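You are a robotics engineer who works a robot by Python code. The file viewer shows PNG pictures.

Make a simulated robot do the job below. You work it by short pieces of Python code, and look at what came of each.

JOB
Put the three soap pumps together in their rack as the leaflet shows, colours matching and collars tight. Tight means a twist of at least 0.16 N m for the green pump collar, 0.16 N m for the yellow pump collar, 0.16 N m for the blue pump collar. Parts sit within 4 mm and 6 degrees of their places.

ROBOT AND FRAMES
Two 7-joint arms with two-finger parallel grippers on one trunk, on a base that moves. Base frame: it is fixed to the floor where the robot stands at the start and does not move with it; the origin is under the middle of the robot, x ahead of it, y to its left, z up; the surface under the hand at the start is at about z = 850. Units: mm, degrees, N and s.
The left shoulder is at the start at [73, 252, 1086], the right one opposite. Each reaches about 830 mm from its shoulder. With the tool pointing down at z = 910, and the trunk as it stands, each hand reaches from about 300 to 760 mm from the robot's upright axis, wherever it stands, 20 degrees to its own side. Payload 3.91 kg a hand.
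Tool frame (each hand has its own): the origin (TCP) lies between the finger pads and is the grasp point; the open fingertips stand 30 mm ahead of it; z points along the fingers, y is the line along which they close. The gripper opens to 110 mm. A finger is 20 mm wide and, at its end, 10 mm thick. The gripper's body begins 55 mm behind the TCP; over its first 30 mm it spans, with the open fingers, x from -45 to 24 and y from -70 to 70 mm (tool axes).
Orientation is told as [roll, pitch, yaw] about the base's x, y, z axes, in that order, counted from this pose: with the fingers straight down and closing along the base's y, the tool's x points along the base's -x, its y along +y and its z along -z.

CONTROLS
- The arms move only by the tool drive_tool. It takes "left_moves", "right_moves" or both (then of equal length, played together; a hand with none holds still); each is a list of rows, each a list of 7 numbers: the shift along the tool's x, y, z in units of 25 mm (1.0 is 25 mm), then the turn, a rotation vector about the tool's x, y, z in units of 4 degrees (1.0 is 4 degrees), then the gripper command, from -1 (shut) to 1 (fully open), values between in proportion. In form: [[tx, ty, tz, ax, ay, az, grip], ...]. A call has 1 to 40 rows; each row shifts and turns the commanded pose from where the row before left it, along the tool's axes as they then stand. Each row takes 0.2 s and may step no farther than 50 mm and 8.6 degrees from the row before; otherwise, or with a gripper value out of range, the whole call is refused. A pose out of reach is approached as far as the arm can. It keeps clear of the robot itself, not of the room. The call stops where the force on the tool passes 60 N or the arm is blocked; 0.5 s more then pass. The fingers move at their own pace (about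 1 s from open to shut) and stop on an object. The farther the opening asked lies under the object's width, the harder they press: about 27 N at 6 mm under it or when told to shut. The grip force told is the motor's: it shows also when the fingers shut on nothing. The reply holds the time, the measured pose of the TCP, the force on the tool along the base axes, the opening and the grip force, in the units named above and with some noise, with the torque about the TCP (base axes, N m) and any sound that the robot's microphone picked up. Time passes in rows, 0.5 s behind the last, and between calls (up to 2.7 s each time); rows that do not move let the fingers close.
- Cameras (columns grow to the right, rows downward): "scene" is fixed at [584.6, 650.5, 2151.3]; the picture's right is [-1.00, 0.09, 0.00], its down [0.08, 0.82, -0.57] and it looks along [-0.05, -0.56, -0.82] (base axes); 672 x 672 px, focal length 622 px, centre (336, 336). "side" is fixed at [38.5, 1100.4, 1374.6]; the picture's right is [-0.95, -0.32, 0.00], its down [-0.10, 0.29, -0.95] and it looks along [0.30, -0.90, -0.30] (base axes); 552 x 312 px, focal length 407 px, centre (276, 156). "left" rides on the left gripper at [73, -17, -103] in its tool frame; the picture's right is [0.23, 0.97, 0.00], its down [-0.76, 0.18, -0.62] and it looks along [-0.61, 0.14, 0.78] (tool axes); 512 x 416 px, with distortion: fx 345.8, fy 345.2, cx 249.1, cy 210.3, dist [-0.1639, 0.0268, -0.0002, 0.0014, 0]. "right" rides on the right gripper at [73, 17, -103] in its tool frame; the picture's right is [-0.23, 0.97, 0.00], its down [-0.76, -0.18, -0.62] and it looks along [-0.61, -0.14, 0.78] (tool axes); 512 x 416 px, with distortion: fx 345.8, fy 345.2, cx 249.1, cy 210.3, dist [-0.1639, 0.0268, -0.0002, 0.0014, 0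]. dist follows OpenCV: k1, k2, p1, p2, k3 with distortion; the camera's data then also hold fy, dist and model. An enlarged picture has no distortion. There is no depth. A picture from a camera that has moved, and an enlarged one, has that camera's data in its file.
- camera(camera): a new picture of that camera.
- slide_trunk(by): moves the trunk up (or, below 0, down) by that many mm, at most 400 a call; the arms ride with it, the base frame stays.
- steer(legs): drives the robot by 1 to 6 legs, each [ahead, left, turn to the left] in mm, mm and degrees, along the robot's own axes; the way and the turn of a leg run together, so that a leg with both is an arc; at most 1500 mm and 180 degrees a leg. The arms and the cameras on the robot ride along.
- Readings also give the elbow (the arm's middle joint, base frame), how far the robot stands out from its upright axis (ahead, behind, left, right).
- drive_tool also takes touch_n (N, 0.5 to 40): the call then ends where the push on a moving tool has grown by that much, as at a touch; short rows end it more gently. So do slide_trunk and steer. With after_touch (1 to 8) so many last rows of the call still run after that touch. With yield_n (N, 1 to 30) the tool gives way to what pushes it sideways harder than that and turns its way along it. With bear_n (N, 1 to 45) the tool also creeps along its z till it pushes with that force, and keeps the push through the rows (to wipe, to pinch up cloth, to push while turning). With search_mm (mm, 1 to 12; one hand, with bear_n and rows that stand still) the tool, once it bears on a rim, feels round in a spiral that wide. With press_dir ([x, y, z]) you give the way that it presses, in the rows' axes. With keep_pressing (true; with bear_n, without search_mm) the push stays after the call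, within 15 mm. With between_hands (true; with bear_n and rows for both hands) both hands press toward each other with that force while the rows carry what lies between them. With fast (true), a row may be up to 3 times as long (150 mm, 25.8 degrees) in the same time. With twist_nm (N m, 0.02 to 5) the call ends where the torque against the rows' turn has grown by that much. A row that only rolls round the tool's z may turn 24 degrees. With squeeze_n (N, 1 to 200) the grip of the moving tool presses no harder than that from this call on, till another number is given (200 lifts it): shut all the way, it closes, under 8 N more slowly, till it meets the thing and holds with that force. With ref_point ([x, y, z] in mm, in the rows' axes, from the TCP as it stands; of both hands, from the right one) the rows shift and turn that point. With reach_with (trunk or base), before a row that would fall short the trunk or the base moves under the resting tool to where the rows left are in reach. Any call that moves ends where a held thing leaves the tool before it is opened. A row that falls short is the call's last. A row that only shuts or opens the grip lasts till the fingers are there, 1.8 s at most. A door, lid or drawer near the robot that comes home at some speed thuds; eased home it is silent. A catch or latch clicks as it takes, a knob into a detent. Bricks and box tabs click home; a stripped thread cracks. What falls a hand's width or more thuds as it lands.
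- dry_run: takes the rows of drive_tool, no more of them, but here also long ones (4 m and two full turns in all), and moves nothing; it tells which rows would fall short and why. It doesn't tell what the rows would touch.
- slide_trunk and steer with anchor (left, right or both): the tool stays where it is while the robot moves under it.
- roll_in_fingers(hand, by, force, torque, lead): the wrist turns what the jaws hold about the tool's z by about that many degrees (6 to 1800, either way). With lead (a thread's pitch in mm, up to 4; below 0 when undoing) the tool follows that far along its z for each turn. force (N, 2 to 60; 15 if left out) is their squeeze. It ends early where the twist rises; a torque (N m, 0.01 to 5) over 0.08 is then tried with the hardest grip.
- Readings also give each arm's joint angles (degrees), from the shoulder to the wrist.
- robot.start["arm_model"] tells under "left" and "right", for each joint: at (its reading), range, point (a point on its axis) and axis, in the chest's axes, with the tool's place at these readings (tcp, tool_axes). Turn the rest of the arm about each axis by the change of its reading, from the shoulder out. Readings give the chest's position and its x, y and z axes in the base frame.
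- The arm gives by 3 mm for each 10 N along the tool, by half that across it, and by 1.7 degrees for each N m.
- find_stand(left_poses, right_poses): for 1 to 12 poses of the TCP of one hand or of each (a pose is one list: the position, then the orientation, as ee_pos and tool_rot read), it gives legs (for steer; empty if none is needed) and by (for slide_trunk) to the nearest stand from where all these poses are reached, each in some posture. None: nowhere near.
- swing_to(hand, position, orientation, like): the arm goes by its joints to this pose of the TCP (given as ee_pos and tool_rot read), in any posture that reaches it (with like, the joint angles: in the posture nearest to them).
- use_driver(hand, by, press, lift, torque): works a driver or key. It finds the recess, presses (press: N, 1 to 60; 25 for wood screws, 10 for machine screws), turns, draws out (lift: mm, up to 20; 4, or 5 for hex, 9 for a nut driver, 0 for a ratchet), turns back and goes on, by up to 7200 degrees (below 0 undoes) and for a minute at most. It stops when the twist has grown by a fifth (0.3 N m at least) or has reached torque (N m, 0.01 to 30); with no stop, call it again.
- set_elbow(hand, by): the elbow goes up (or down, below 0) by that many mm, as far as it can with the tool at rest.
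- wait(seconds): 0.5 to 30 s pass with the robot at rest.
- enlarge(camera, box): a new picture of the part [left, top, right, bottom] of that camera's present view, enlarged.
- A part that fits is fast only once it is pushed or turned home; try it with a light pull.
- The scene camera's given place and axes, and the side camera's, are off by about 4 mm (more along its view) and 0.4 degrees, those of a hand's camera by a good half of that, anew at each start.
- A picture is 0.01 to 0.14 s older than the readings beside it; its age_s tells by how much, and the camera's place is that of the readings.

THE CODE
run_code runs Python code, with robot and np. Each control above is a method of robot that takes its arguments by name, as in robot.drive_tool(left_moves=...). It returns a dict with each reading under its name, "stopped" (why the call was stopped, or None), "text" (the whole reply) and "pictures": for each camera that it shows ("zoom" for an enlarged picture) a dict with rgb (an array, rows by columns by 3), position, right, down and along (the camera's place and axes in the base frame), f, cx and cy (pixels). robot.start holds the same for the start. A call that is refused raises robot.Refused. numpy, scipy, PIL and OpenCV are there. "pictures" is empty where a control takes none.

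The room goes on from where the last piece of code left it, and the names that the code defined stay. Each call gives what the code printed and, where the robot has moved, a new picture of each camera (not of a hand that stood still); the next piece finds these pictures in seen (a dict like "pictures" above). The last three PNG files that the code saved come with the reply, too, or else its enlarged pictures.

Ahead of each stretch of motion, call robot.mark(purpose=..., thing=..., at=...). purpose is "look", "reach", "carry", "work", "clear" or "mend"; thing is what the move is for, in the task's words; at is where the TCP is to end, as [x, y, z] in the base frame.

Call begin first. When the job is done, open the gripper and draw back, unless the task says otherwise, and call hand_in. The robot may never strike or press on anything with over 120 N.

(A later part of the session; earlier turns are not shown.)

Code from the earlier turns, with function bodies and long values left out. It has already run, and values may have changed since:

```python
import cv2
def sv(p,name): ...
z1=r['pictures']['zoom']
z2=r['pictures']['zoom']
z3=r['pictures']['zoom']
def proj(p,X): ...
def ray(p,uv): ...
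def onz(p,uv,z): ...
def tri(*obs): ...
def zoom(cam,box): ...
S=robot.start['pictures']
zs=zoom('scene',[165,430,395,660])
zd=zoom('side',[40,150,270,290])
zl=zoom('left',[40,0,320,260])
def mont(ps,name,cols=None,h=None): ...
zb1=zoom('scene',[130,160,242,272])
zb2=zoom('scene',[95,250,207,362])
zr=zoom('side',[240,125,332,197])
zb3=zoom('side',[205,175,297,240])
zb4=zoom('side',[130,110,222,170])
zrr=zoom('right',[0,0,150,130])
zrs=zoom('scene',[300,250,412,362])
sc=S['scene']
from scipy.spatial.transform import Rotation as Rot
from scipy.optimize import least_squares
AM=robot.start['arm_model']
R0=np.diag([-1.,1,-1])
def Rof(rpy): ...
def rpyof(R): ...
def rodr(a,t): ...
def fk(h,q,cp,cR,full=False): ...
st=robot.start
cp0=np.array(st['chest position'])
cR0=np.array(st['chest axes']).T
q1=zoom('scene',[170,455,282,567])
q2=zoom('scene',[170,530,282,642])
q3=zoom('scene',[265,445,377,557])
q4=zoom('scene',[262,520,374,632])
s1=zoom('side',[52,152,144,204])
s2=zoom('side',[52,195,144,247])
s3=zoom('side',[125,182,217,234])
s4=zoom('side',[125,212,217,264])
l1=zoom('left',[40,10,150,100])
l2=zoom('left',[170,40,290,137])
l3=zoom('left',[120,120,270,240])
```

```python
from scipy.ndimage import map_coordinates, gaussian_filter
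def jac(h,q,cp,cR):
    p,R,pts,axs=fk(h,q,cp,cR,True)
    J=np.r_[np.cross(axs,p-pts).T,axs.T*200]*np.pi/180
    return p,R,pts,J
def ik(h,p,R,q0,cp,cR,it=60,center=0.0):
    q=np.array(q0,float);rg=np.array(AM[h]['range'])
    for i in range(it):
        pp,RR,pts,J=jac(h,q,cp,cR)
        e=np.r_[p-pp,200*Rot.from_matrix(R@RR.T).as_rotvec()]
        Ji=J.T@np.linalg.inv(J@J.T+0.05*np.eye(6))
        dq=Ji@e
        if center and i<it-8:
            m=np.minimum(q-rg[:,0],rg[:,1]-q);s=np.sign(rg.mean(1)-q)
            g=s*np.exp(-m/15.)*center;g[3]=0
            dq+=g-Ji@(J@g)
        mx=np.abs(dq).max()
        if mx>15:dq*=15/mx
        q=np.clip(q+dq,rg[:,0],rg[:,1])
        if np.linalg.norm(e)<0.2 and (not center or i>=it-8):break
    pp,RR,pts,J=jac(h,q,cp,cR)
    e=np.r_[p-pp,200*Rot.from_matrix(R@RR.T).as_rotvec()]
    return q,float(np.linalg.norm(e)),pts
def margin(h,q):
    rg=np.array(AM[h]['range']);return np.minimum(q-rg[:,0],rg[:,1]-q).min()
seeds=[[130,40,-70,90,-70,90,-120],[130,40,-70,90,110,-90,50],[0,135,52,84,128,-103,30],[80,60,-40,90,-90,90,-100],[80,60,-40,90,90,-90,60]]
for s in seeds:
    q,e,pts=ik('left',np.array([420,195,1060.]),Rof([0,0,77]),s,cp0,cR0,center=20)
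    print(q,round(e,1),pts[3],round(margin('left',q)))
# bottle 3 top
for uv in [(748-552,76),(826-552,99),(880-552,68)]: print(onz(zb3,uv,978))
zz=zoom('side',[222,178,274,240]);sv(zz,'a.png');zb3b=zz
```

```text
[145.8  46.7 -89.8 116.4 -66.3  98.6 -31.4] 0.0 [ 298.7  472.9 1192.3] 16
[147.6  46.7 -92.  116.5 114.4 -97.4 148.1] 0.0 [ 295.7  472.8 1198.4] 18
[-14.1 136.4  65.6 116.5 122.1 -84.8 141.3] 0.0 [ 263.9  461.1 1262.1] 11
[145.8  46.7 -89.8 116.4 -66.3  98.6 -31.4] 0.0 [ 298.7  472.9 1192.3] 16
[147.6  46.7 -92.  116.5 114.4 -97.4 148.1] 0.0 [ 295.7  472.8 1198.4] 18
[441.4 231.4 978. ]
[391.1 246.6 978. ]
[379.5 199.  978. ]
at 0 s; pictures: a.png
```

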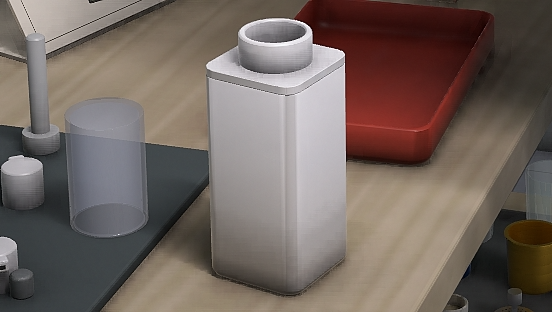

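```python
CAL={c:np.zeros(6) for c in ('scene','side','left','right')}
SIG={'scene':[3,3,6,.3,.3,.3],'side':[3,3,6,.3,.3,.3],'left':[1.8,1.8,2.5,.2,.2,.2],'right':[1.8,1.8,2.5,.2,.2,.2]}
def cor(p,c=None,cal=None):
    c=c or p['cam'];k=(cal or CAL)[c]
    R=np.c_[p['right'],p['down'],p['along']];U,_,Vt=np.linalg.svd(R);R=U@Vt
    R2=R@Rot.from_rotvec(np.radians(k[3:])).as_matrix()
    o=dict(p);o.update(position=p['position']+R@k[:3],right=R2[:,0],down=R2[:,1],along=R2[:,2]);return o
def zoom(cam,box):
    p=robot.enlarge(camera=cam,box=[int(round(b)) for b in box])['pictures']['zoom'];p=dict(p);p['cam']=cam;return p
for p in (z1,zs,zb1,zb2,zrs,q1,q2,q3,q4):p['cam']='scene'
for p in (z2,zd,zr,zb3,zb4,s1,s2,s3,s4,zb3b):p['cam']='side'
for p in (zl,l1,l2,l3):p['cam']='left'
for p in (z3,zrr):p['cam']='right'
OBS=[]
def ob(name,*l,s=1.5):
    for p,uv in l: OBS.append((name,p,np.array(uv,float),s))
ob('colY',(q1,(624.5,330)),(q3,(726-672,390.5)),(s3,(766-552,148)),(l3,(34,546-416)))
ob('colB',(q4,(779.5-672,873-672)),(s4,(669-552,365-312)),(l3,(250,572-416)))
ob('colG',(q4,(970.5-672,920-672)),(l2,(707.5-512,373.5)),(l3,(324,449-416)))
ob('stem1',(q3,(938-672,89)),(s3,(1002-552,19)))
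ob('stem2',(q4,(1136-672,953-672)),(s4,(828-552,360-312)),(l2,(818-512,293)))
ob('stem3',(q4,(1132-672,1066-672)),(s4,(770-552,397-312)),(l2,(928-512,333)))
ob('head1',(q3,(1021-672,310)),(s3,(987-552,175)),(l1,(370,338)))
ob('head2',(q3,(1139-672,556)),(s4,(954-552,403-312)),(l2,(606-512,131)))
ob('head3',(q2,(309,1008-672)),(s2,(255,494-312)),(l3,(323,778-416)))
ob('cap1',(q3,(1181-672,268)),(l1,(339,192)))
ob('cap2',(q1,(318,178)),(s3,(642-552,13)))
ob('cap3',(q2,(334,803-672)),(s2,(353,359-312)),(l3,(206,791-416)))
ob('body1',(q1,(97,155)),(s1,(392,52)))
ob('body2',(q1,(96,441)),(s1,(259,116)))
ob('body3',(q2,(97,987-672)),(s1,(106,191)))
ob('peg2',(q4,(1233-672,946-672)),(s4,(932-552,492-312)),(l2,(798-512,99)))
ob('peg3',(q4,(1256-672,1104-672)),(s4,(871-552,554-312)),(l2,(960-512,132)))
ob('mat1',(zs,(633,519)),(zd,(349,263)),(zl,(457,90)),s=2)
ob('mat2',(zs,(558,76)),(zl,(57,8)),s=2)
ob('lf1',(z1,(146,446)),(z2,(139,68)),s=2)
ob('lf2',(z1,(307,16)),(z2,(350,29)),s=2)
ob('lf3',(z1,(394,653)),(z2,(245,282)),(z3,(484,97)),s=2)
ob('lf4',(z1,(500,247)),(z2,(423,202)),(z3,(59,93)),s=2)
ob('pG_fl',(zrr,(262,103)),(zr,(300,171)),(zrs,(1066-672,433)),s=2)
ob('pG_bl',(zrr,(335,242)),(zr,(234,167)),(zrs,(938-672,445)),s=2)
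PT={}
def ba(verbose=True):
    names=sorted(set(o[0] for o in OBS));cams=list(CAL)
    for n in names:
        if n not in PT: PT[n]=tri(*[(cor(o[1]),o[2]) for o in OBS if o[0]==n])[0]
    x0=np.r_[np.concatenate([CAL[c] for c in cams]),np.concatenate([PT[n] for n in names])]
    def f(x):
        cal={c:x[6*i:6*i+6] for i,c in enumerate(cams)};P={n:x[24+3*i:27+3*i] for i,n in enumerate(names)}
        cache={};r=[]
        for n,p,uv,s in OBS:
            if id(p) not in cache:cache[id(p)]=cor(p,cal=cal)
            r.append((proj(cache[id(p)],P[n])[0]-uv)/s)
        return np.r_[np.concatenate(r),np.concatenate([cal[c]/SIG[c] for c in cams])]
    s=least_squares(f,x0,loss='soft_l1',f_scale=1.5)
    for i,c in enumerate(cams):CAL[c]=s.x[6*i:6*i+6]
    for i,n in enumerate(names):PT[n]=s.x[24+3*i:27+3*i]
    r=s.fun[:2*len(OBS)].reshape(-1,2)
    if verbose:
        for c in cams:print(c,np.array2string(CAL[c],precision=2))
        for n in names:print(n,PT[n],[(o[1]['cam'],round(float(np.linalg.norm(r[i])*o[3]),1)) for i,o in enumerate(OBS) if o[0]==n])
ba()
```

```text
scene [-0.4   1.61 -2.26  0.11 -0.06 -0.05]
side [ 0.11  0.07 -0.36 -0.17  0.23 -0.32]
left [-0.71 -0.68 -4.28 -0.08 -0.07 -0.02]
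right [ 0.68  0.4   2.4  -0.07  0.09  0.16]
body1 [836.2 172.2 991.2] [('scene', 0.0), ('side', 0.0)]
body2 [832.5 266.2 990.9] [('scene', 0.9), ('side', 1.4)]
body3 [827.3 363.1 991.2] [('scene', 1.1), ('side', 1.9)]
cap1 [515.3 191.  917.2] [('scene', 0.6), ('left', 0.5)]
cap2 [775.6 158.1 919.9] [('scene', 0.7), ('side', 1.1)]
cap3 [768.6 294.5 917.9] [('scene', 0.8), ('side', 1.9), ('left', 6.6)]
colB [665.9 297.6 884.4] [('scene', 0.8), ('side', 2.2), ('left', 1.4)]
colG [603.7 318.9 885. ] [('scene', 0.1), ('left', 0.2), ('left', 0.3)]
colY [674.7 208.3 884.2] [('scene', 0.5), ('scene', 0.3), ('side', 0.6), ('left', 0.6)]
head1 [570.9 186.2 876.8] [('scene', 0.6), ('side', 0.7), ('left', 0.5)]
head2 [537.5 276.1 877.3] [('scene', 0.8), ('side', 0.3), ('left', 0.8)]
head3 [782.5 347.3 875.6] [('scene', 0.4), ('side', 0.3), ('left', 0.8)]
lf1 [ 814.3  -44.8 1115.2] [('scene', 0.2), ('side', 0.4)]
lf2 [ 702.  -458.7 1109.5] [('scene', 0.9), ('side', 1.9)]
lf3 [664.2  -6.3 854.4] [('scene', 5.0), ('side', 4.9), ('right', 2.7)]
lf4 [ 558.2 -413.5  852.4] [('scene', 1.9), ('side', 1.6), ('right', 2.5)]
mat1 [474.3 410.  852.6] [('scene', 0.5), ('side', 0.3), ('left', 0.4)]
mat2 [490.   91.7 855.9] [('scene', 0.2), ('left', 0.2)]
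pG_bl [ 483.7 -249.2  887. ] [('right', 1.3), ('side', 1.0), ('scene', 1.5)]
pG_fl [ 427.8 -250.2  887.7] [('right', 1.4), ('side', 2.4), ('scene', 3.4)]
peg2 [517.5 330.7 867.8] [('scene', 0.4), ('side', 0.5), ('left', 0.6)]
peg3 [515.4 381.  868.3] [('scene', 0.1), ('side', 0.8), ('left', 0.7)]
stem1 [594.3 122.9 927.7] [('scene', 0.9), ('side', 1.3)]
stem2 [551.5 345.5 928.6] [('scene', 0.5), ('side', 0.2), ('left', 0.3)]
stem3 [555.9 379.2 928.2] [('scene', 0.4), ('side', 0.3), ('left', 0.2)]
at 0 s; pictures: none, as the robot has not moved
```

```python
def circ(c,r,n=72,a0=0,a1=360):
    a=np.radians(np.linspace(a0,a1,n));return np.c_[c[0]+r*np.cos(a),c[1]+r*np.sin(a),np.full(n,c[2])]
def rsq(c,w,rc,yaw):
    P=[]
    for k,(sx,sy) in enumerate([(1,1),(-1,1),(-1,-1),(1,-1)]):
        a=np.radians(np.linspace(90*k,90*k+90,8));P.append(np.c_[sx*(w-rc)+rc*np.cos(a),sy*(w-rc)+rc*np.sin(a)])
    P=np.vstack(P+[P[0][:1]]);t=np.radians(yaw);P=P@np.array([[np.cos(t),np.sin(t)],[-np.sin(t),np.cos(t)]])
    return np.c_[P+np.array(c[:2]),np.full(len(P),c[2])]
def draw(p,curves,col=(255,0,0),sc=1,im=None):
    if im is None: im=cv2.resize(p['rgb'],None,fx=sc,fy=sc,interpolation=cv2.INTER_CUBIC).copy()
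    pc=cor(p)
    for c in curves:
        uv=((proj(pc,c)+0.5)*sc-0.5)*16
        cv2.polylines(im,[np.round(uv).astype(np.int32)],False,col,1,cv2.LINE_AA,4)
    return im
def bottle(x,y,yaw,z0=850,w=26.5,H=122,Hn=137,rn=17,ri=14):
    return [rsq([x,y,z0],w,6,yaw),rsq([x,y,z0+H],w,6,yaw),circ([x,y,z0+Hn],rn),circ([x,y,z0+Hn],ri),circ([x,y,z0+H],rn)]
print(tri((cor(zb2),(883-672,318)),(cor(zb4),(209,405-312))))
for z in (980,985,990):
    print(z,onz(cor(zb3b),(275,31),z),onz(cor(zb1),(292,226),z),onz(cor(zb2),(950-672,237),z))
for uv in [(212,273),(292,296),(346,260)]:print(onz(cor(zb3b),uv,850))
for uv in [(305,485),(416,460)]: print(onz(cor(zb1),uv,850))
for uv in [(962-672,484),(1088-672,478),(1098-672,385)]: print(onz(cor(zb2),uv,850))
a=draw(zb3b,bottle(421,199,-15),sc=2);b=draw(zb1,bottle(890,-638,12.5));c=draw(zb2,bottle(964,-327,-2))
mont([a],'a.png');mont([b,c],'b.png')
```

```text
(array([ 996. , -303.4,  965.1]), [1.065958624648841, 1.0659586246491772])
980 [416.3 190.7 980. ] [ 895.8 -642.5  980. ] [ 968.7 -329.8  980. ]
985 [411.5 202.2 985. ] [ 894.4 -637.   985. ] [ 967.1 -325.6  985. ]
990 [406.7 213.8 990. ] [ 893.1 -631.5  990. ] [ 965.5 -321.4  990. ]
[442.8 218.4 850. ]
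[394.  227.3 850. ]
[381.2 181.8 850. ]
[ 914.7 -608.   850. ]
[ 862.9 -619.5  850. ]
[ 994.5 -301.7  850. ]
[ 941.1 -300.   850. ]
[ 940.1 -349.6  850. ]
at 0 s; pictures: a.png, b.png
```

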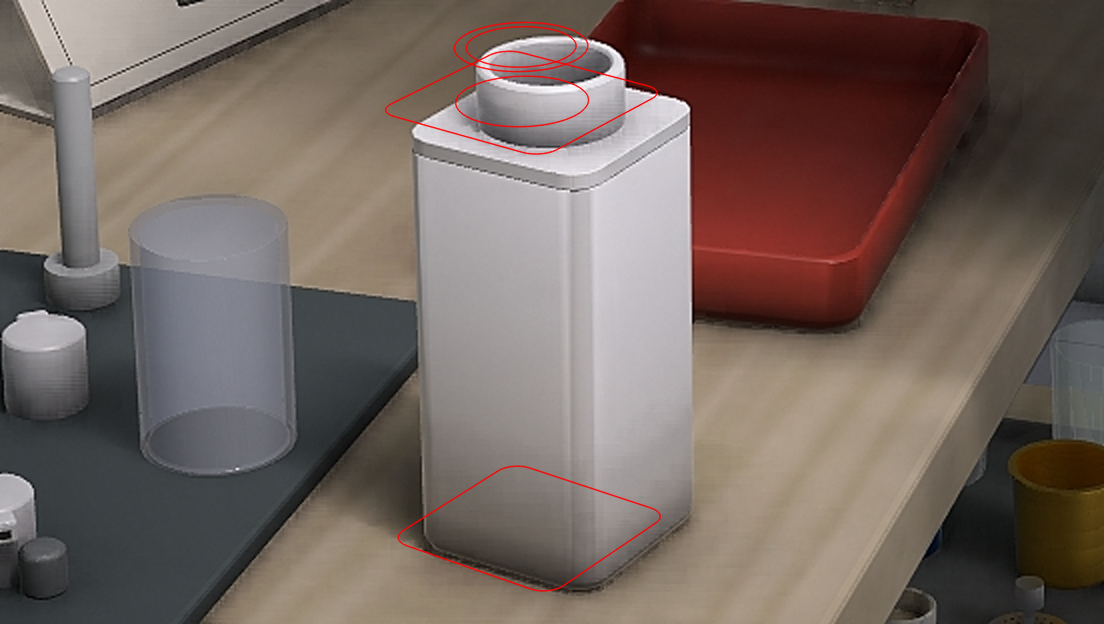

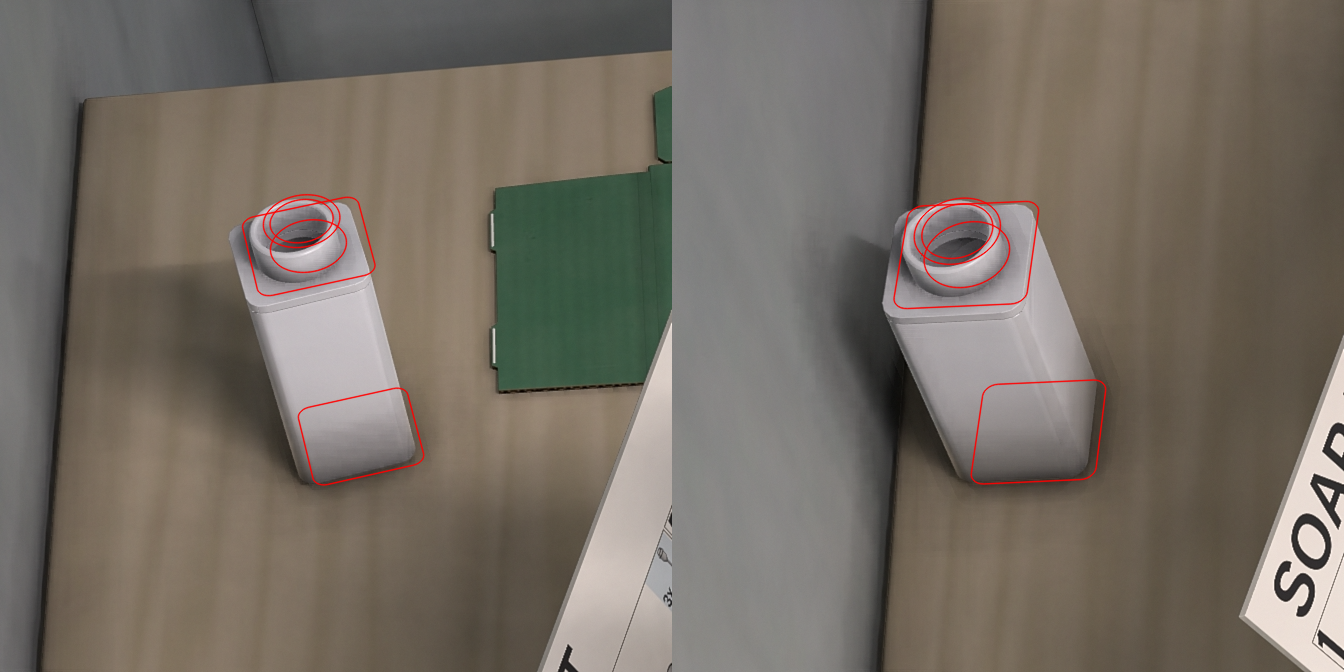

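```python
def bottle(x,y,yaw,z0=850,w=27,H=117,Hn=133,rn=19,ri=15.5):
    return [rsq([x,y,z0],w,7,yaw),rsq([x,y,z0+H],w,7,yaw),circ([x,y,z0+Hn],rn),circ([x,y,z0+Hn],ri),circ([x,y,z0+H],rn)]
a=draw(zb3b,bottle(413.3,198,-12),sc=2);b=draw(zb1,bottle(895,-639,12.5));c=draw(zb2,bottle(967.7,-327.3,-2))
mont([a],'a.png');mont([b,c],'b.png')
```

```text
at 0 s; pictures: a.png, b.png
```

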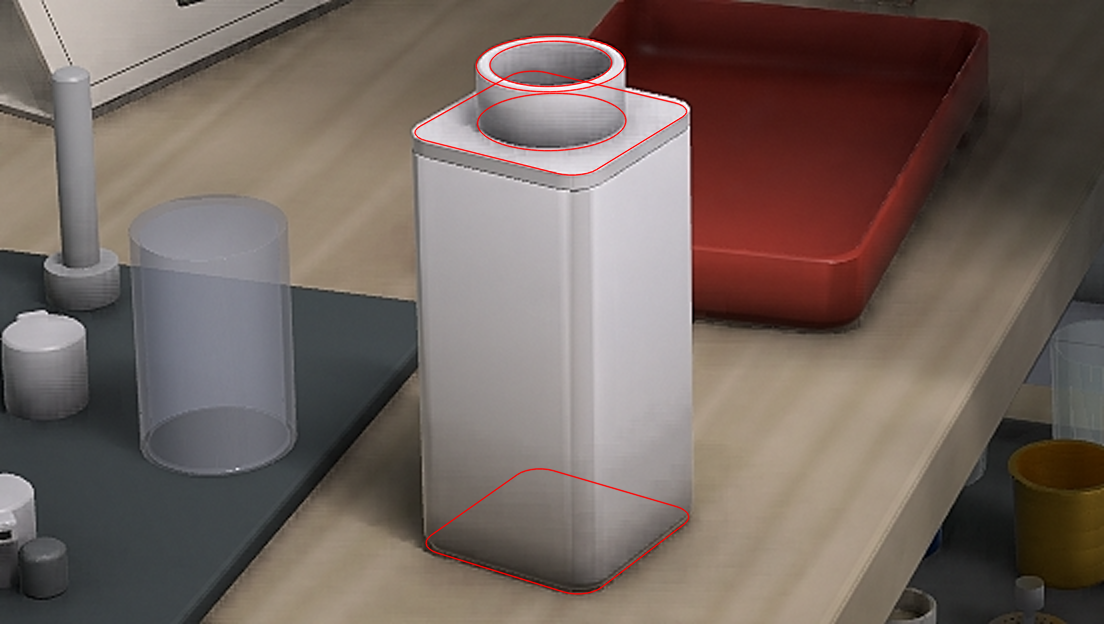

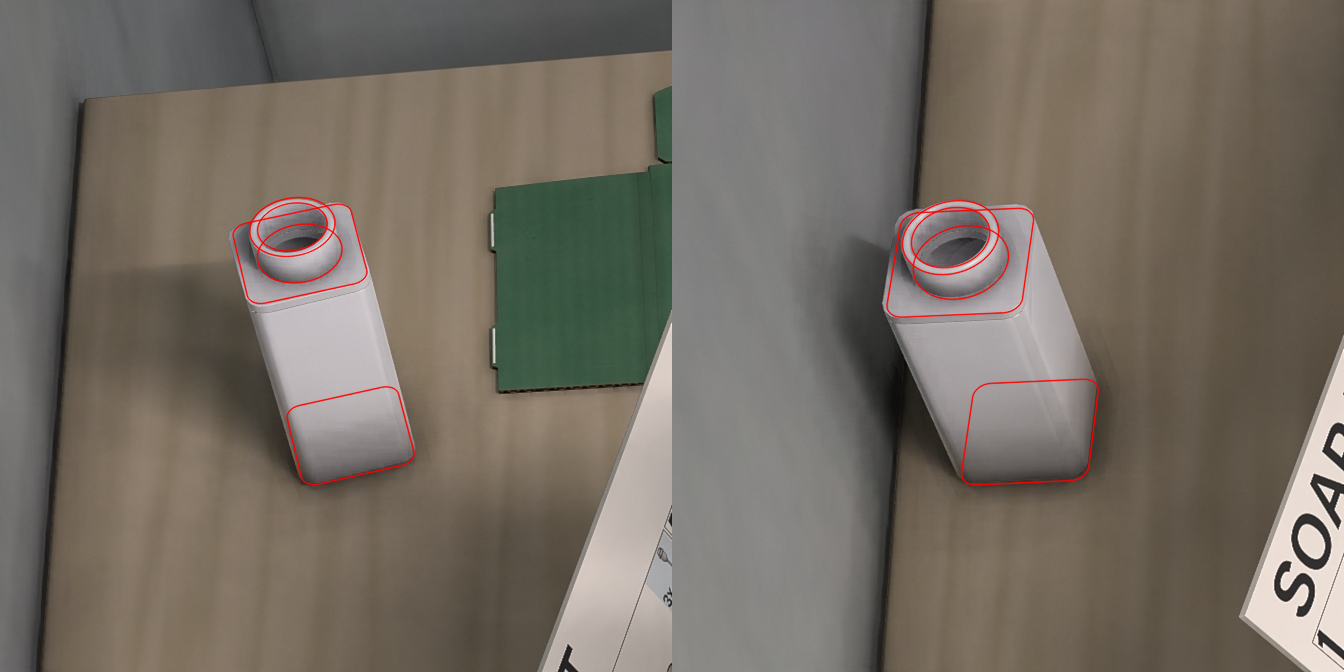

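```python
LAST={'r':robot.start}
CMD={}
GR={'left':1.0,'right':1.0}
def upd(r,show=True,hands=('left','right')):
    LAST['r']=r
    if show:
        s='t %.1f stopped %s'%(r['time'],r['stopped'])
        for h in hands:
            s+='\n %s p%s rot%s F%s T%s w%.1f g%.1f q%s'%(h,r[h+'_ee_pos'],r[h+'_tool_rot'],r[h+'_contact_force'],r[h+'_torque'],r[h+'_width'],r[h+'_grasp_force'],np.round(r[h+'_joint angles']).astype(int).tolist())
        print(s)
    return r
def pose(h):
    r=LAST['r'];return np.array(r[h+'_ee_pos'],float),Rof(r[h+'_tool_rot'])
def chest():
    r=LAST['r'];return np.array(r['chest position'],float),np.array(r['chest axes'],float).T
def gw(w): return float(np.clip(w/55.-1,-1,1))
robot.mark(purpose='reach',thing='bottle near the table edge',at=[413,198,960])
r=robot.swing_to(hand='left',position=[413.3,198,1050],orientation=[0,0,78],like=[147,47,-92,116,114,-97,148])
upd(r);print(r['text'])
```

```text
t 6.2 stopped None
 left p[413.0, 197.5, 1049.1] rot[-0.1, -0.1, 77.9] F[-0.9, 0.1, 0.5] T[0.02, 0.01, 0.0] w110.0 g0.0 q[144, 48, -89, 119, 113, -98, 151]
 right p[495.0, -58.9, 1197.4] rot[0.0, 0.0, 0.0] F[0.5, -0.4, 0.0] T[-0.03, -0.04, 0.01] w110.2 g0.0 q[149, 13, -77, 72, -68, 115, -113]
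time: 6.2
left_ee_pos: [413.0, 197.5, 1049.1]
left_tool_rot: [-0.1, -0.1, 77.9]
left_contact_force: [-0.9, 0.1, 0.5]
left_torque: [0.02, 0.01, 0.0]
left_width: 110.0
left_grasp_force: 0.0
left_joint angles: [144.2, 47.9, -89.1, 119.1, 112.8, -98.1, 150.9]
left_elbow: [301.0, 479.7, 1182.8]
right_ee_pos: [495.0, -58.9, 1197.4]
right_tool_rot: [0.0, 0.0, 0.0]
right_contact_force: [0.5, -0.4, 0.0]
right_torque: [-0.03, -0.04, 0.01]
right_width: 110.2
right_grasp_force: 0.0
right_joint angles: [148.7, 13.2, -77.2, 71.9, -67.9, 115.2, -113.1]
right_elbow: [360.7, -304.6, 1247.0]
trunk travel left (down, up): [-350.0, 164.0]
robot x, y, heading: [1.1, -1.2, 0.1]
stands out: [544.0, 306.0, 543.0, 374.0]
chest position: [54.7, -0.7, 1097.1]
chest axes: [[0.8597, 0.0, -0.5108], [0.0, 1.0, 0.0], [0.5108, 0.0, 0.8597]]
at 6 s; pictures: scene, left, side
```

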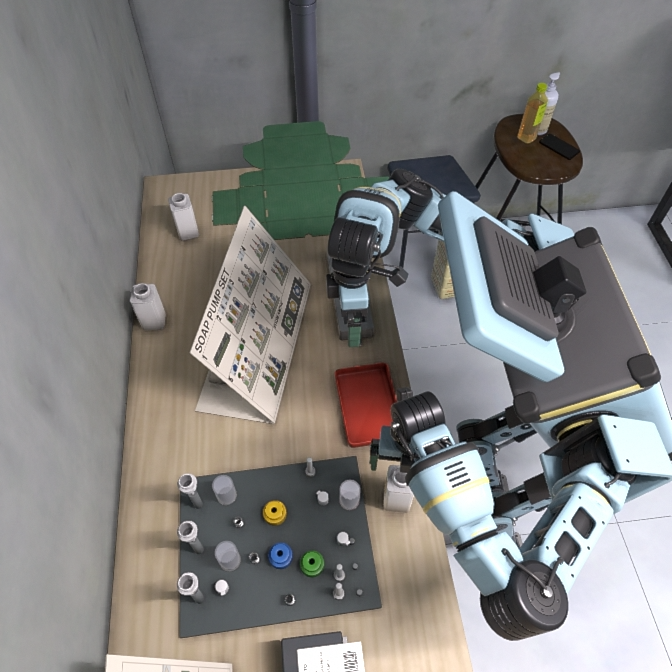

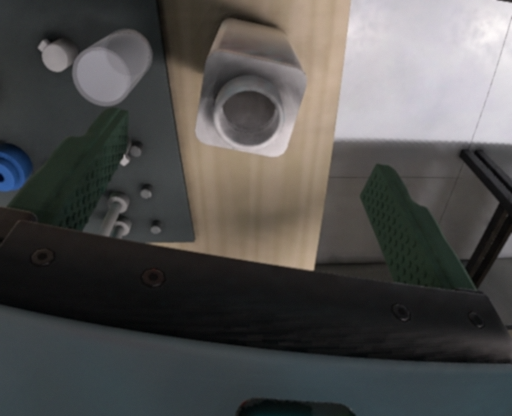

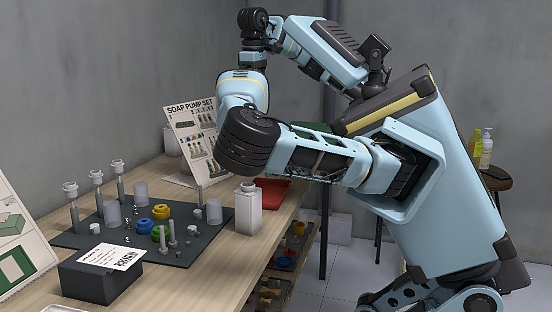

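```python
h1=zoom('left',[170,10,340,160]);h2=zoom('left',[20,15,170,125]);h3=zoom('left',[90,130,210,250]);g1=zoom('scene',[350,440,450,540])
mont([draw(h1,bottle(413.3,198,-12)),h2,h3],'a.png',2);mont([draw(g1,bottle(413.3,198,-12)),g1],'b.png')
for n in ('head1','cap1','peg2','peg3','mat1'): print(n,proj(cor(h2),PT[n]),proj(cor(h3),PT[n]))
```

```text
head1 [[157.4 185. ]] [[ -98.5 -270.3]]
cap1 [[316.5 252.9]] [[  93.9 -188.2]]
peg2 [[451.8 598.7]] [[257.6 230. ]]
peg3 [[477.5 699.1]] [[288.6 351.4]]
mat1 [[588.5 725.2]] [[422.9 383. ]]
at 6 s; pictures: a.png, b.png
```

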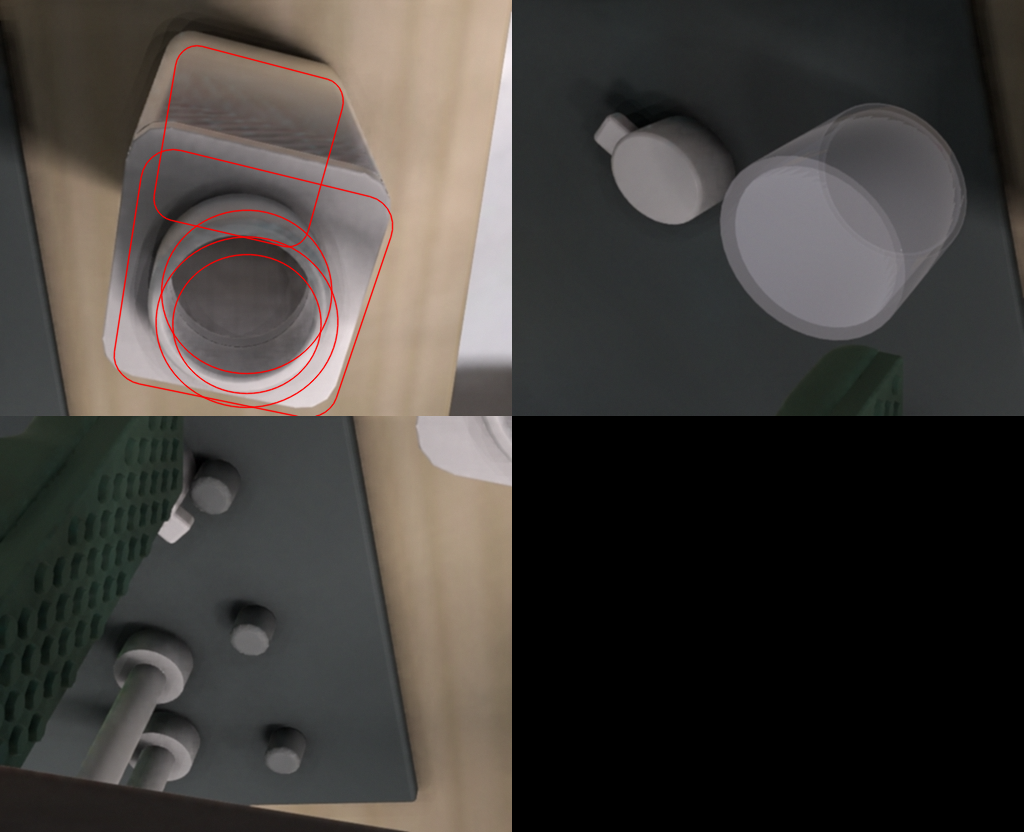

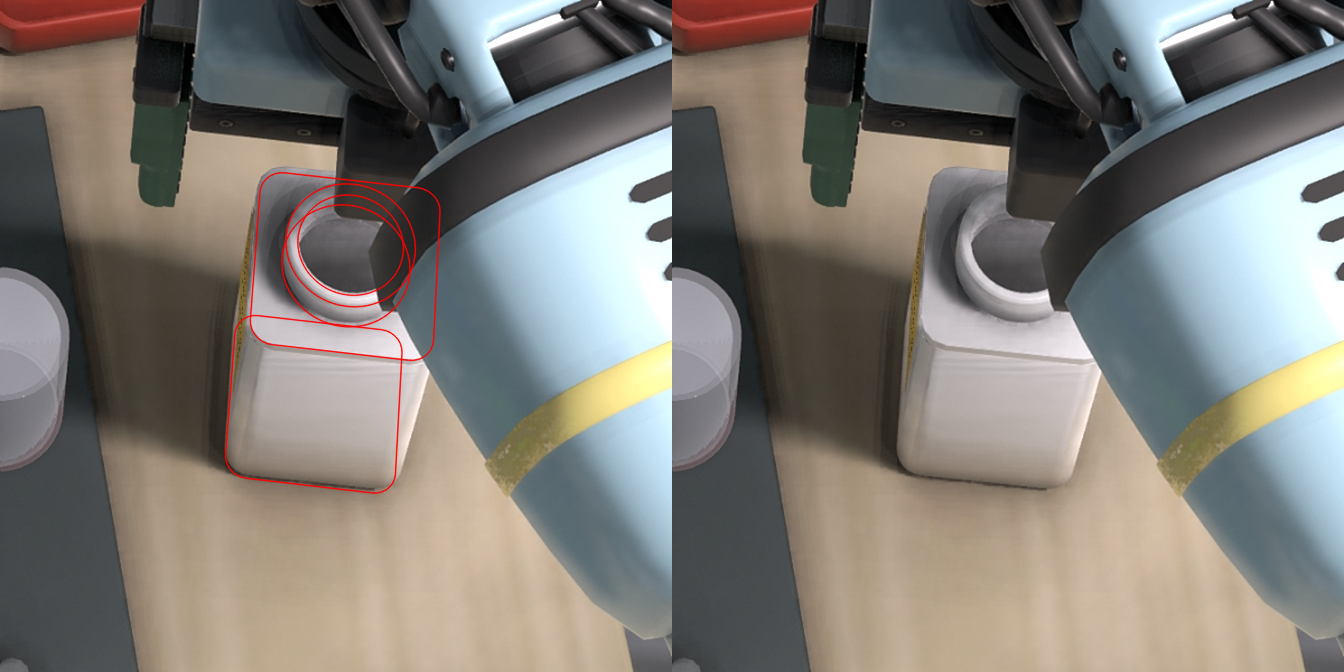

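```python
ob('head1',(h2,(658-512,180)));ob('cap1',(h2,(812-512,247)));ob('peg2',(h3,(250,640-416)));ob('peg3',(h3,(283,758-416)));ob('mat1',(h3,(414,796-416)))
ob('neckY0',(h1,(241,305)),(zb3b,(275.5,31)),(g1,(350,247)))
ba()
```

```text
scene [-1.21  0.32 -2.73  0.04 -0.13 -0.01]
side [-0.07  1.4  -0.63 -0.19  0.16 -0.12]
left [-1.01  0.3  -1.79 -0.12 -0.09 -0.04]
right [ 0.74  0.99  3.99 -0.14  0.12  0.14]
body1 [838.9 172.  990.7] [('scene', 0.1), ('side', 0.2)]
body2 [835.2 266.2 990.5] [('scene', 0.8), ('side', 1.3)]
body3 [830.  363.1 991. ] [('scene', 1.2), ('side', 2.0)]
cap1 [517.9 191.6 918.2] [('scene', 0.9), ('left', 1.9), ('left', 2.0)]
cap2 [778.3 157.9 919.2] [('scene', 0.7), ('side', 1.1)]
cap3 [771.3 294.6 917.3] [('scene', 0.9), ('side', 1.9), ('left', 7.4)]
colB [668.6 297.7 883.4] [('scene', 0.7), ('side', 2.1), ('left', 1.3)]
colG [606.3 318.9 884. ] [('scene', 0.1), ('left', 0.3), ('left', 0.3)]
colY [677.4 208.3 883.2] [('scene', 0.6), ('scene', 0.2), ('side', 0.7), ('left', 0.3)]
head1 [573.2 186.9 876.7] [('scene', 1.0), ('side', 2.3), ('left', 1.5), ('left', 1.4)]
head2 [540.1 276.1 875.9] [('scene', 0.8), ('side', 0.2), ('left', 0.6)]
head3 [785.3 347.4 874.8] [('scene', 0.4), ('side', 0.7), ('left', 1.4)]
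lf1 [ 816.8  -45.5 1114.5] [('scene', 0.1), ('side', 0.2)]
lf2 [ 704.4 -460.4 1107.8] [('scene', 0.9), ('side', 2.1)]
lf3 [666.7  -6.5 853.1] [('scene', 5.2), ('side', 4.7), ('right', 2.9)]
lf4 [ 560.8 -415.1  849.9] [('scene', 2.0), ('side', 1.7), ('right', 2.6)]
mat1 [477.5 410.4 852.2] [('scene', 1.1), ('side', 1.2), ('left', 1.2), ('left', 0.7)]
mat2 [492.6  92.  855.4] [('scene', 0.1), ('left', 0.0)]
neckY0 [415.  196.9 979. ] [('left', 1.1), ('side', 3.8), ('scene', 2.0)]
pG_bl [ 486.1 -250.4  884.6] [('right', 1.2), ('side', 1.1), ('scene', 1.5)]
pG_fl [ 429.9 -251.5  885. ] [('right', 1.6), ('side', 2.1), ('scene', 3.7)]
peg2 [520.  330.9 866.6] [('scene', 0.6), ('side', 1.0), ('left', 1.2), ('left', 0.6)]
peg3 [517.9 380.9 866.2] [('scene', 0.5), ('side', 0.8), ('left', 2.1), ('left', 1.9)]
stem1 [596.8 122.4 926.2] [('scene', 0.9), ('side', 1.3)]
stem2 [554.  345.5 927.4] [('scene', 0.6), ('side', 0.4), ('left', 0.5)]
stem3 [558.5 379.2 927. ] [('scene', 0.5), ('side', 0.4), ('left', 0.5)]
at 6 s; pictures: none, as the robot has not moved
```

```python
for r_,p_,h in [(robot.start,S['left'],'left'),(LAST['r'],h1,'left'),(robot.start,S['right'],'right')]:
    R=Rof(r_[h+'_tool_rot']);print(np.array2string(R.T@(p_['position']-np.array(r_[h+'_ee_pos'])),precision=2),np.array2string(R.T@p_['along'],precision=4),np.array2string(R.T@p_['right'],precision=4))
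from scipy.spatial.transform import Slerp
def rows_from(poses,p0,R0_):
    rows=[];p,R=p0,R0_
    for pn,Rn,g in poses:
        rows.append([float(v) for v in np.r_[R.T@(pn-p)/25,np.degrees(Rot.from_matrix(R.T@Rn).as_rotvec())/4,g]]);p,R=pn,Rn
    return rows
def plan(h,wps,v=40.,w=7.5,blend=40.,start=None,ease=True,g0=None):
    """wps: list of (xyz,[roll,pitch,yaw],grip); yaw is taken unwrapped from the start; corners rounded"""
    if start is None: start=CMD.get(h) or (pose(h)[0],np.array(LAST['r'][h+'_tool_rot'],float))
    g0=GR[h] if g0 is None else g0
    K=[np.r_[start[0],start[1],g0]]
    for p,e,g in wps: K.append(np.r_[p,e,K[-1][6] if g is None else g].astype(float))
    K=np.array(K)
    K[0,5]+=360*np.round((K[1,5]-K[0,5])/360) if abs(K[1,5]-K[0,5])>300 else 0
    L=np.linalg.norm(np.diff(K[:,:3],axis=0),axis=1)
    D=[K[0]]
    for i in range(1,len(K)-1):
        b=blend[i-1] if hasattr(blend,'__len__') else blend
        fa=min(.5,b/max(L[i-1],1e-6));fb=min(.5,b/max(L[i],1e-6))
        A=K[i]+(K[i-1]-K[i])*fa;B=K[i]+(K[i+1]-K[i])*fb
        for t in np.linspace(0,1,13):D.append((1-t)**2*A+2*t*(1-t)*K[i]+t*t*B)
    D.append(K[-1]);D=np.array(D)
    c=np.maximum(np.linalg.norm(np.diff(D[:,:3],axis=0),axis=1)/v,np.linalg.norm(np.diff(D[:,3:6],axis=0),axis=1)/w)+1e-9
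    s=np.r_[0,np.cumsum(c)];T=s[-1]
    n=int(np.ceil(T+(1.6 if ease else 0)));n=max(n,1)
    wts=np.ones(n)
    if ease and n>=3:
        wts[0]=.5;wts[-1]=.35
        if n>=5:wts[-2]=.75
    while T*wts.max()/wts.sum()>1.08: wts=np.insert(wts,len(wts)//2,1.)
    u=np.cumsum(wts)/wts.sum()*T
    X=np.stack([np.interp(u,s,D[:,j]) for j in range(7)],1)
    poses=[(x[:3],Rof(x[3:6]),float(np.clip(x[6],-1,1))) for x in X]
    return rows_from(poses,K[0,:3],Rof(K[0,3:6])),X
def go(h,wps,v=40.,w=7.5,blend=40.,still=0,ease=True,show=True,fresh=False,**kw):
    if fresh: CMD.pop(h,None)
    rows,X=plan(h,wps,v,w,blend,ease=ease)
    rows+=[[0,0,0,0,0,0,rows[-1][6]]]*still
    assert len(rows)<=40,len(rows)
    r=robot.drive_tool(**{h+'_moves':rows},**kw);upd(r,show,(h,))
    GR[h]=rows[-1][6]
    if r['stopped'] is None and not any(k in kw for k in('bear_n','yield_n')):
        CMD[h]=(X[-1,:3].copy(),X[-1,3:6].copy())
        if show:print('  off',np.array(r[h+'_ee_pos'])-X[-1,:3],'rows',len(rows))
    else: CMD.pop(h,None)
    ex=[l for l in r['text'].split('\n') if not any(l.startswith(k) for k in('time','left_','right_','trunk','robot x','stands','chest'))]
    if ex and show:print('  ',ex)
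    return r
def dry(h,wps,**kw):
    rows,X=plan(h,wps,**kw);r=robot.dry_run(**{h+'_moves':rows});print(len(rows),r['text']);return r
def grip(h,g,n=1,show=True,**kw):
    r=robot.drive_tool(**{h+'_moves':[[0,0,0,0,0,0,g]]*n},**kw);GR[h]=g;upd(r,show,(h,));return r
for z in (964,965,966):
    print([onz(cor(h1),uv,z) for uv in [(160,124),(364,172),(104,340),(130,150)]])
a=draw(h1,bottle(415.3,196.8,-12,z0=848,H=116,Hn=131.5,w=27.3));mont([a,draw(g1,bottle(415.3,196.8,-12,z0=848,H=116,Hn=131.5,w=27.3))],'a.png')
```

```text
[  73.45  -16.57 -102.03] [-0.6062  0.1413  0.7828] [0.2269 0.9739 0.    ]
[  72.76  -17.76 -101.8 ] [-0.6063  0.1429  0.7823] [ 0.2276  0.9737 -0.0015]
[  73.9   16.1 -103.5] [-0.6065 -0.1409  0.7825] [-0.228   0.9737 -0.0015]
[array([431.7, 165.5, 964. ]), array([389.9, 173.9, 964. ]), array([446.6, 212.4, 964. ]), array([438. , 170.5, 964. ])]
[array([431.6, 165.3, 965. ]), array([390.1, 173.6, 965. ]), array([446.5, 212. , 965. ]), array([437.9, 170.3, 965. ])]
[array([431.5, 165. , 966. ]), array([390.2, 173.3, 966. ]), array([446.3, 211.5, 966. ]), array([437.8, 170. , 966. ])]
at 6 s; pictures: a.png
```

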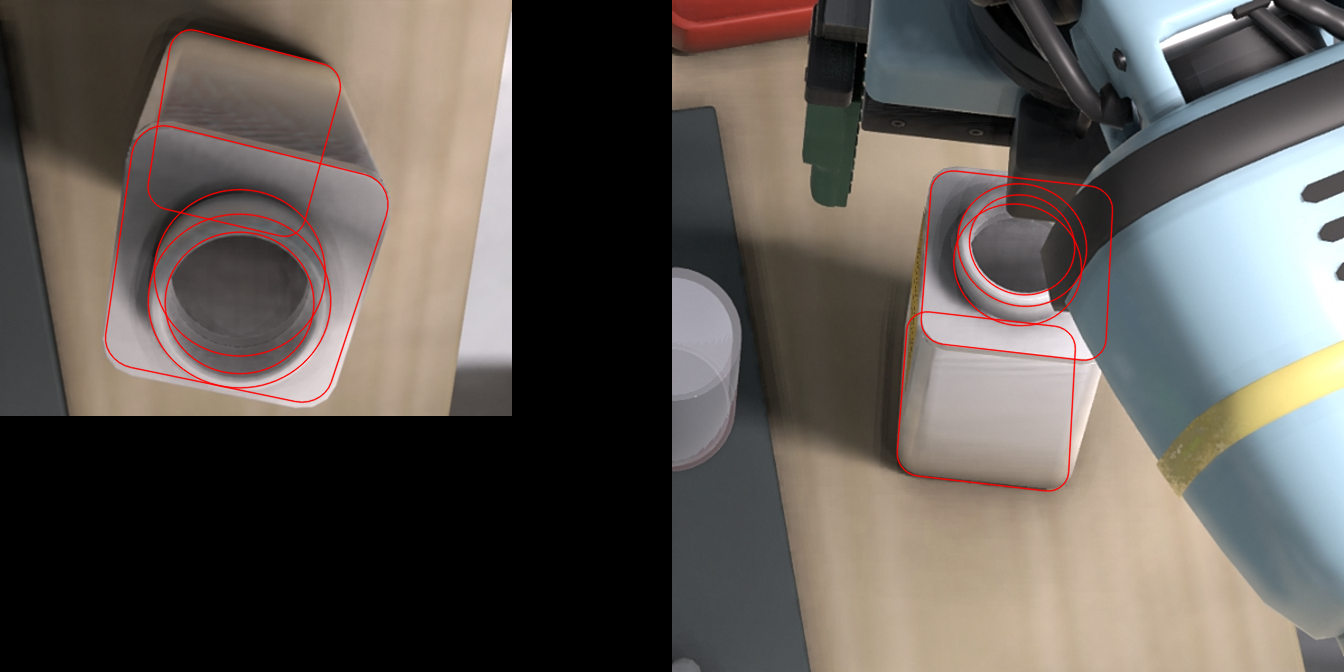

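```python
CMD['left']=(np.array([413.3,198,1050.]),np.array([0,0,78.]))
go('left',[([415.3,197.3,1005],[0,0,78],gw(85)),([415.3,197.3,955],[0,0,78],gw(70))],v=30)
grip('left',-1)
robot.mark(purpose='carry',thing='yellow bottle',at=[457,-370,960])
r=robot.slide_trunk(by=140);upd(r);print(r['text']);CMD.clear()
```

```text
t 7.7 stopped None
 left p[415.2, 199.9, 951.6] rot[0.0, -0.2, 77.9] F[1.5, -0.6, -0.1] T[0.02, -0.03, 0.0] w69.9 g0.0 q[136, 50, -96, 125, 101, -89, 152]
  off [-0.1  2.6 -3.4] rows 5
   ["left joints allow a turn about the tool's z of: [320.0, -20.0]"]
t 8.7 stopped None
 left p[415.4, 199.9, 951.5] rot[0.2, -0.3, 77.9] F[0.2, 0.1, 0.3] T[-0.01, -0.01, -0.03] w55.5 g27.2 q[136, 50, -96, 125, 101, -89, 152]
t 10.9 stopped None
 left p[416.6, 197.5, 1093.5] rot[0.2, -0.2, 77.9] F[0.0, 0.3, -0.7] T[0.03, -0.03, 0.02] w55.5 g26.9 q[96, 44, -72, 114, 90, -104, 147]
 right p[495.9, -59.8, 1335.7] rot[0.1, 0.0, 0.0] F[-0.7, -0.3, -0.2] T[0.01, 0.01, 0.0] w110.2 g0.2 q[129, 9, -79, 59, -74, 115, -123]
time: 10.9
left_ee_pos: [416.6, 197.5, 1093.5]
left_tool_rot: [0.2, -0.2, 77.9]
left_contact_force: [0.0, 0.3, -0.7]
left_torque: [0.03, -0.03, 0.02]
left_width: 55.5
left_grasp_force: 26.9
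left_joint angles: [95.6, 44.5, -72.3, 114.2, 90.2, -103.6, 146.8]
left_elbow: [280.8, 466.5, 1212.6]
right_ee_pos: [495.9, -59.8, 1335.7]
right_tool_rot: [0.1, 0.0, 0.0]
right_contact_force: [-0.7, -0.3, -0.2]
right_torque: [0.01, 0.01, 0.0]
right_width: 110.2
right_grasp_force: 0.2
right_joint angles: [129.2, 8.8, -79.0, 59.4, -73.8, 115.0, -123.3]
right_elbow: [321.0, -271.5, 1386.8]
trunk travel left (down, up): [-490.0, 24.0]
robot x, y, heading: [1.2, -1.2, 0.1]
stands out: [548.0, 280.0, 536.0, 349.0]
chest position: [5.2, 1.1, 1241.5]
chest axes: [[0.9737, 0.0, -0.2278], [0.0, 1.0, -0.0001], [0.2278, 0.0001, 0.9737]]
at 11 s; pictures: scene, right, left, side
```

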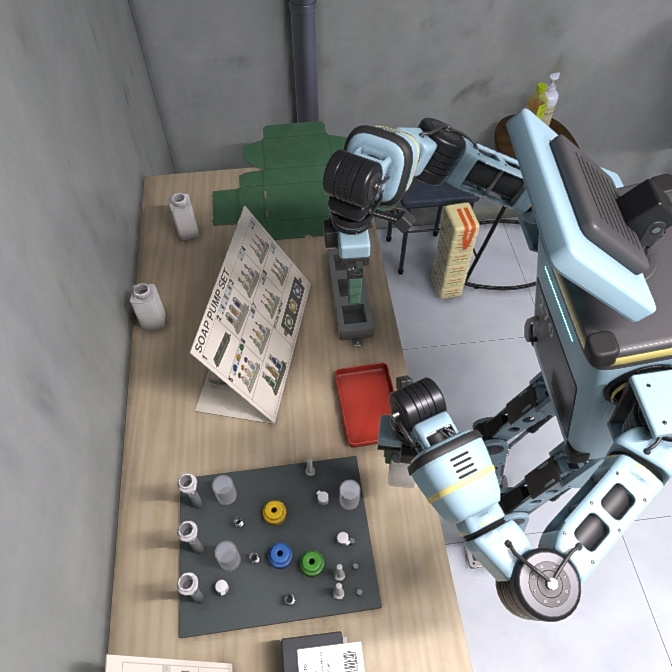

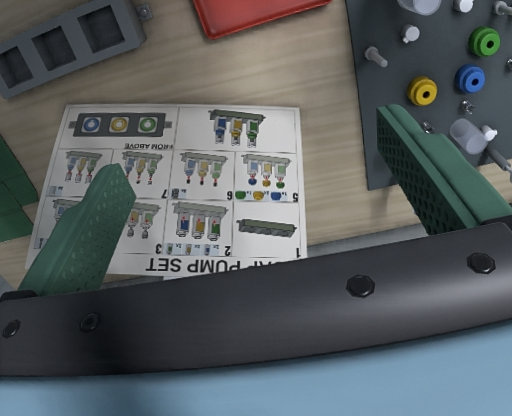

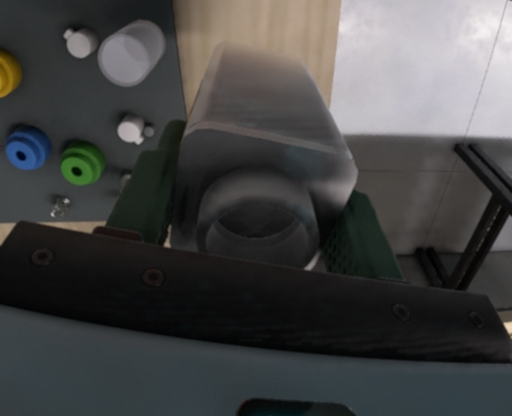

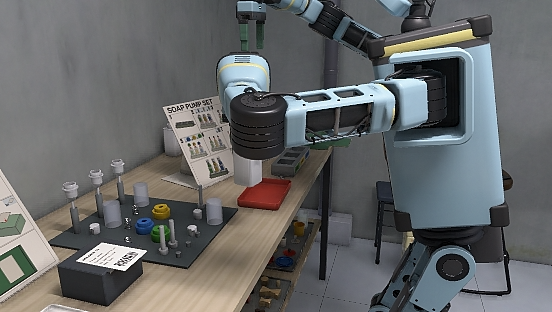

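```python
k1=zoom('scene',[295,243,407,355]);k2=zoom('right',[0,0,160,110]);k3=zoom('left',[110,30,410,280]);k4=zoom('right',[355,0,512,160])
def rack(x,y,yaw,z=885,pitch=88.5,w=29):
    t=np.radians(yaw);return [rsq([x-np.sin(t)*pitch*k,y+np.cos(t)*pitch*k,z],w,0.1,yaw) for k in(1,0,-1)]
mont([draw(k1,rack(459.5,-368.5,1.6),sc=2)],'a.png');mont([draw(k2,rack(459.5,-368.5,1.6),sc=2)],'b.png');mont([k3,k4],'c.png')
```

```text
at 11 s; pictures: a.png, b.png, c.png
```

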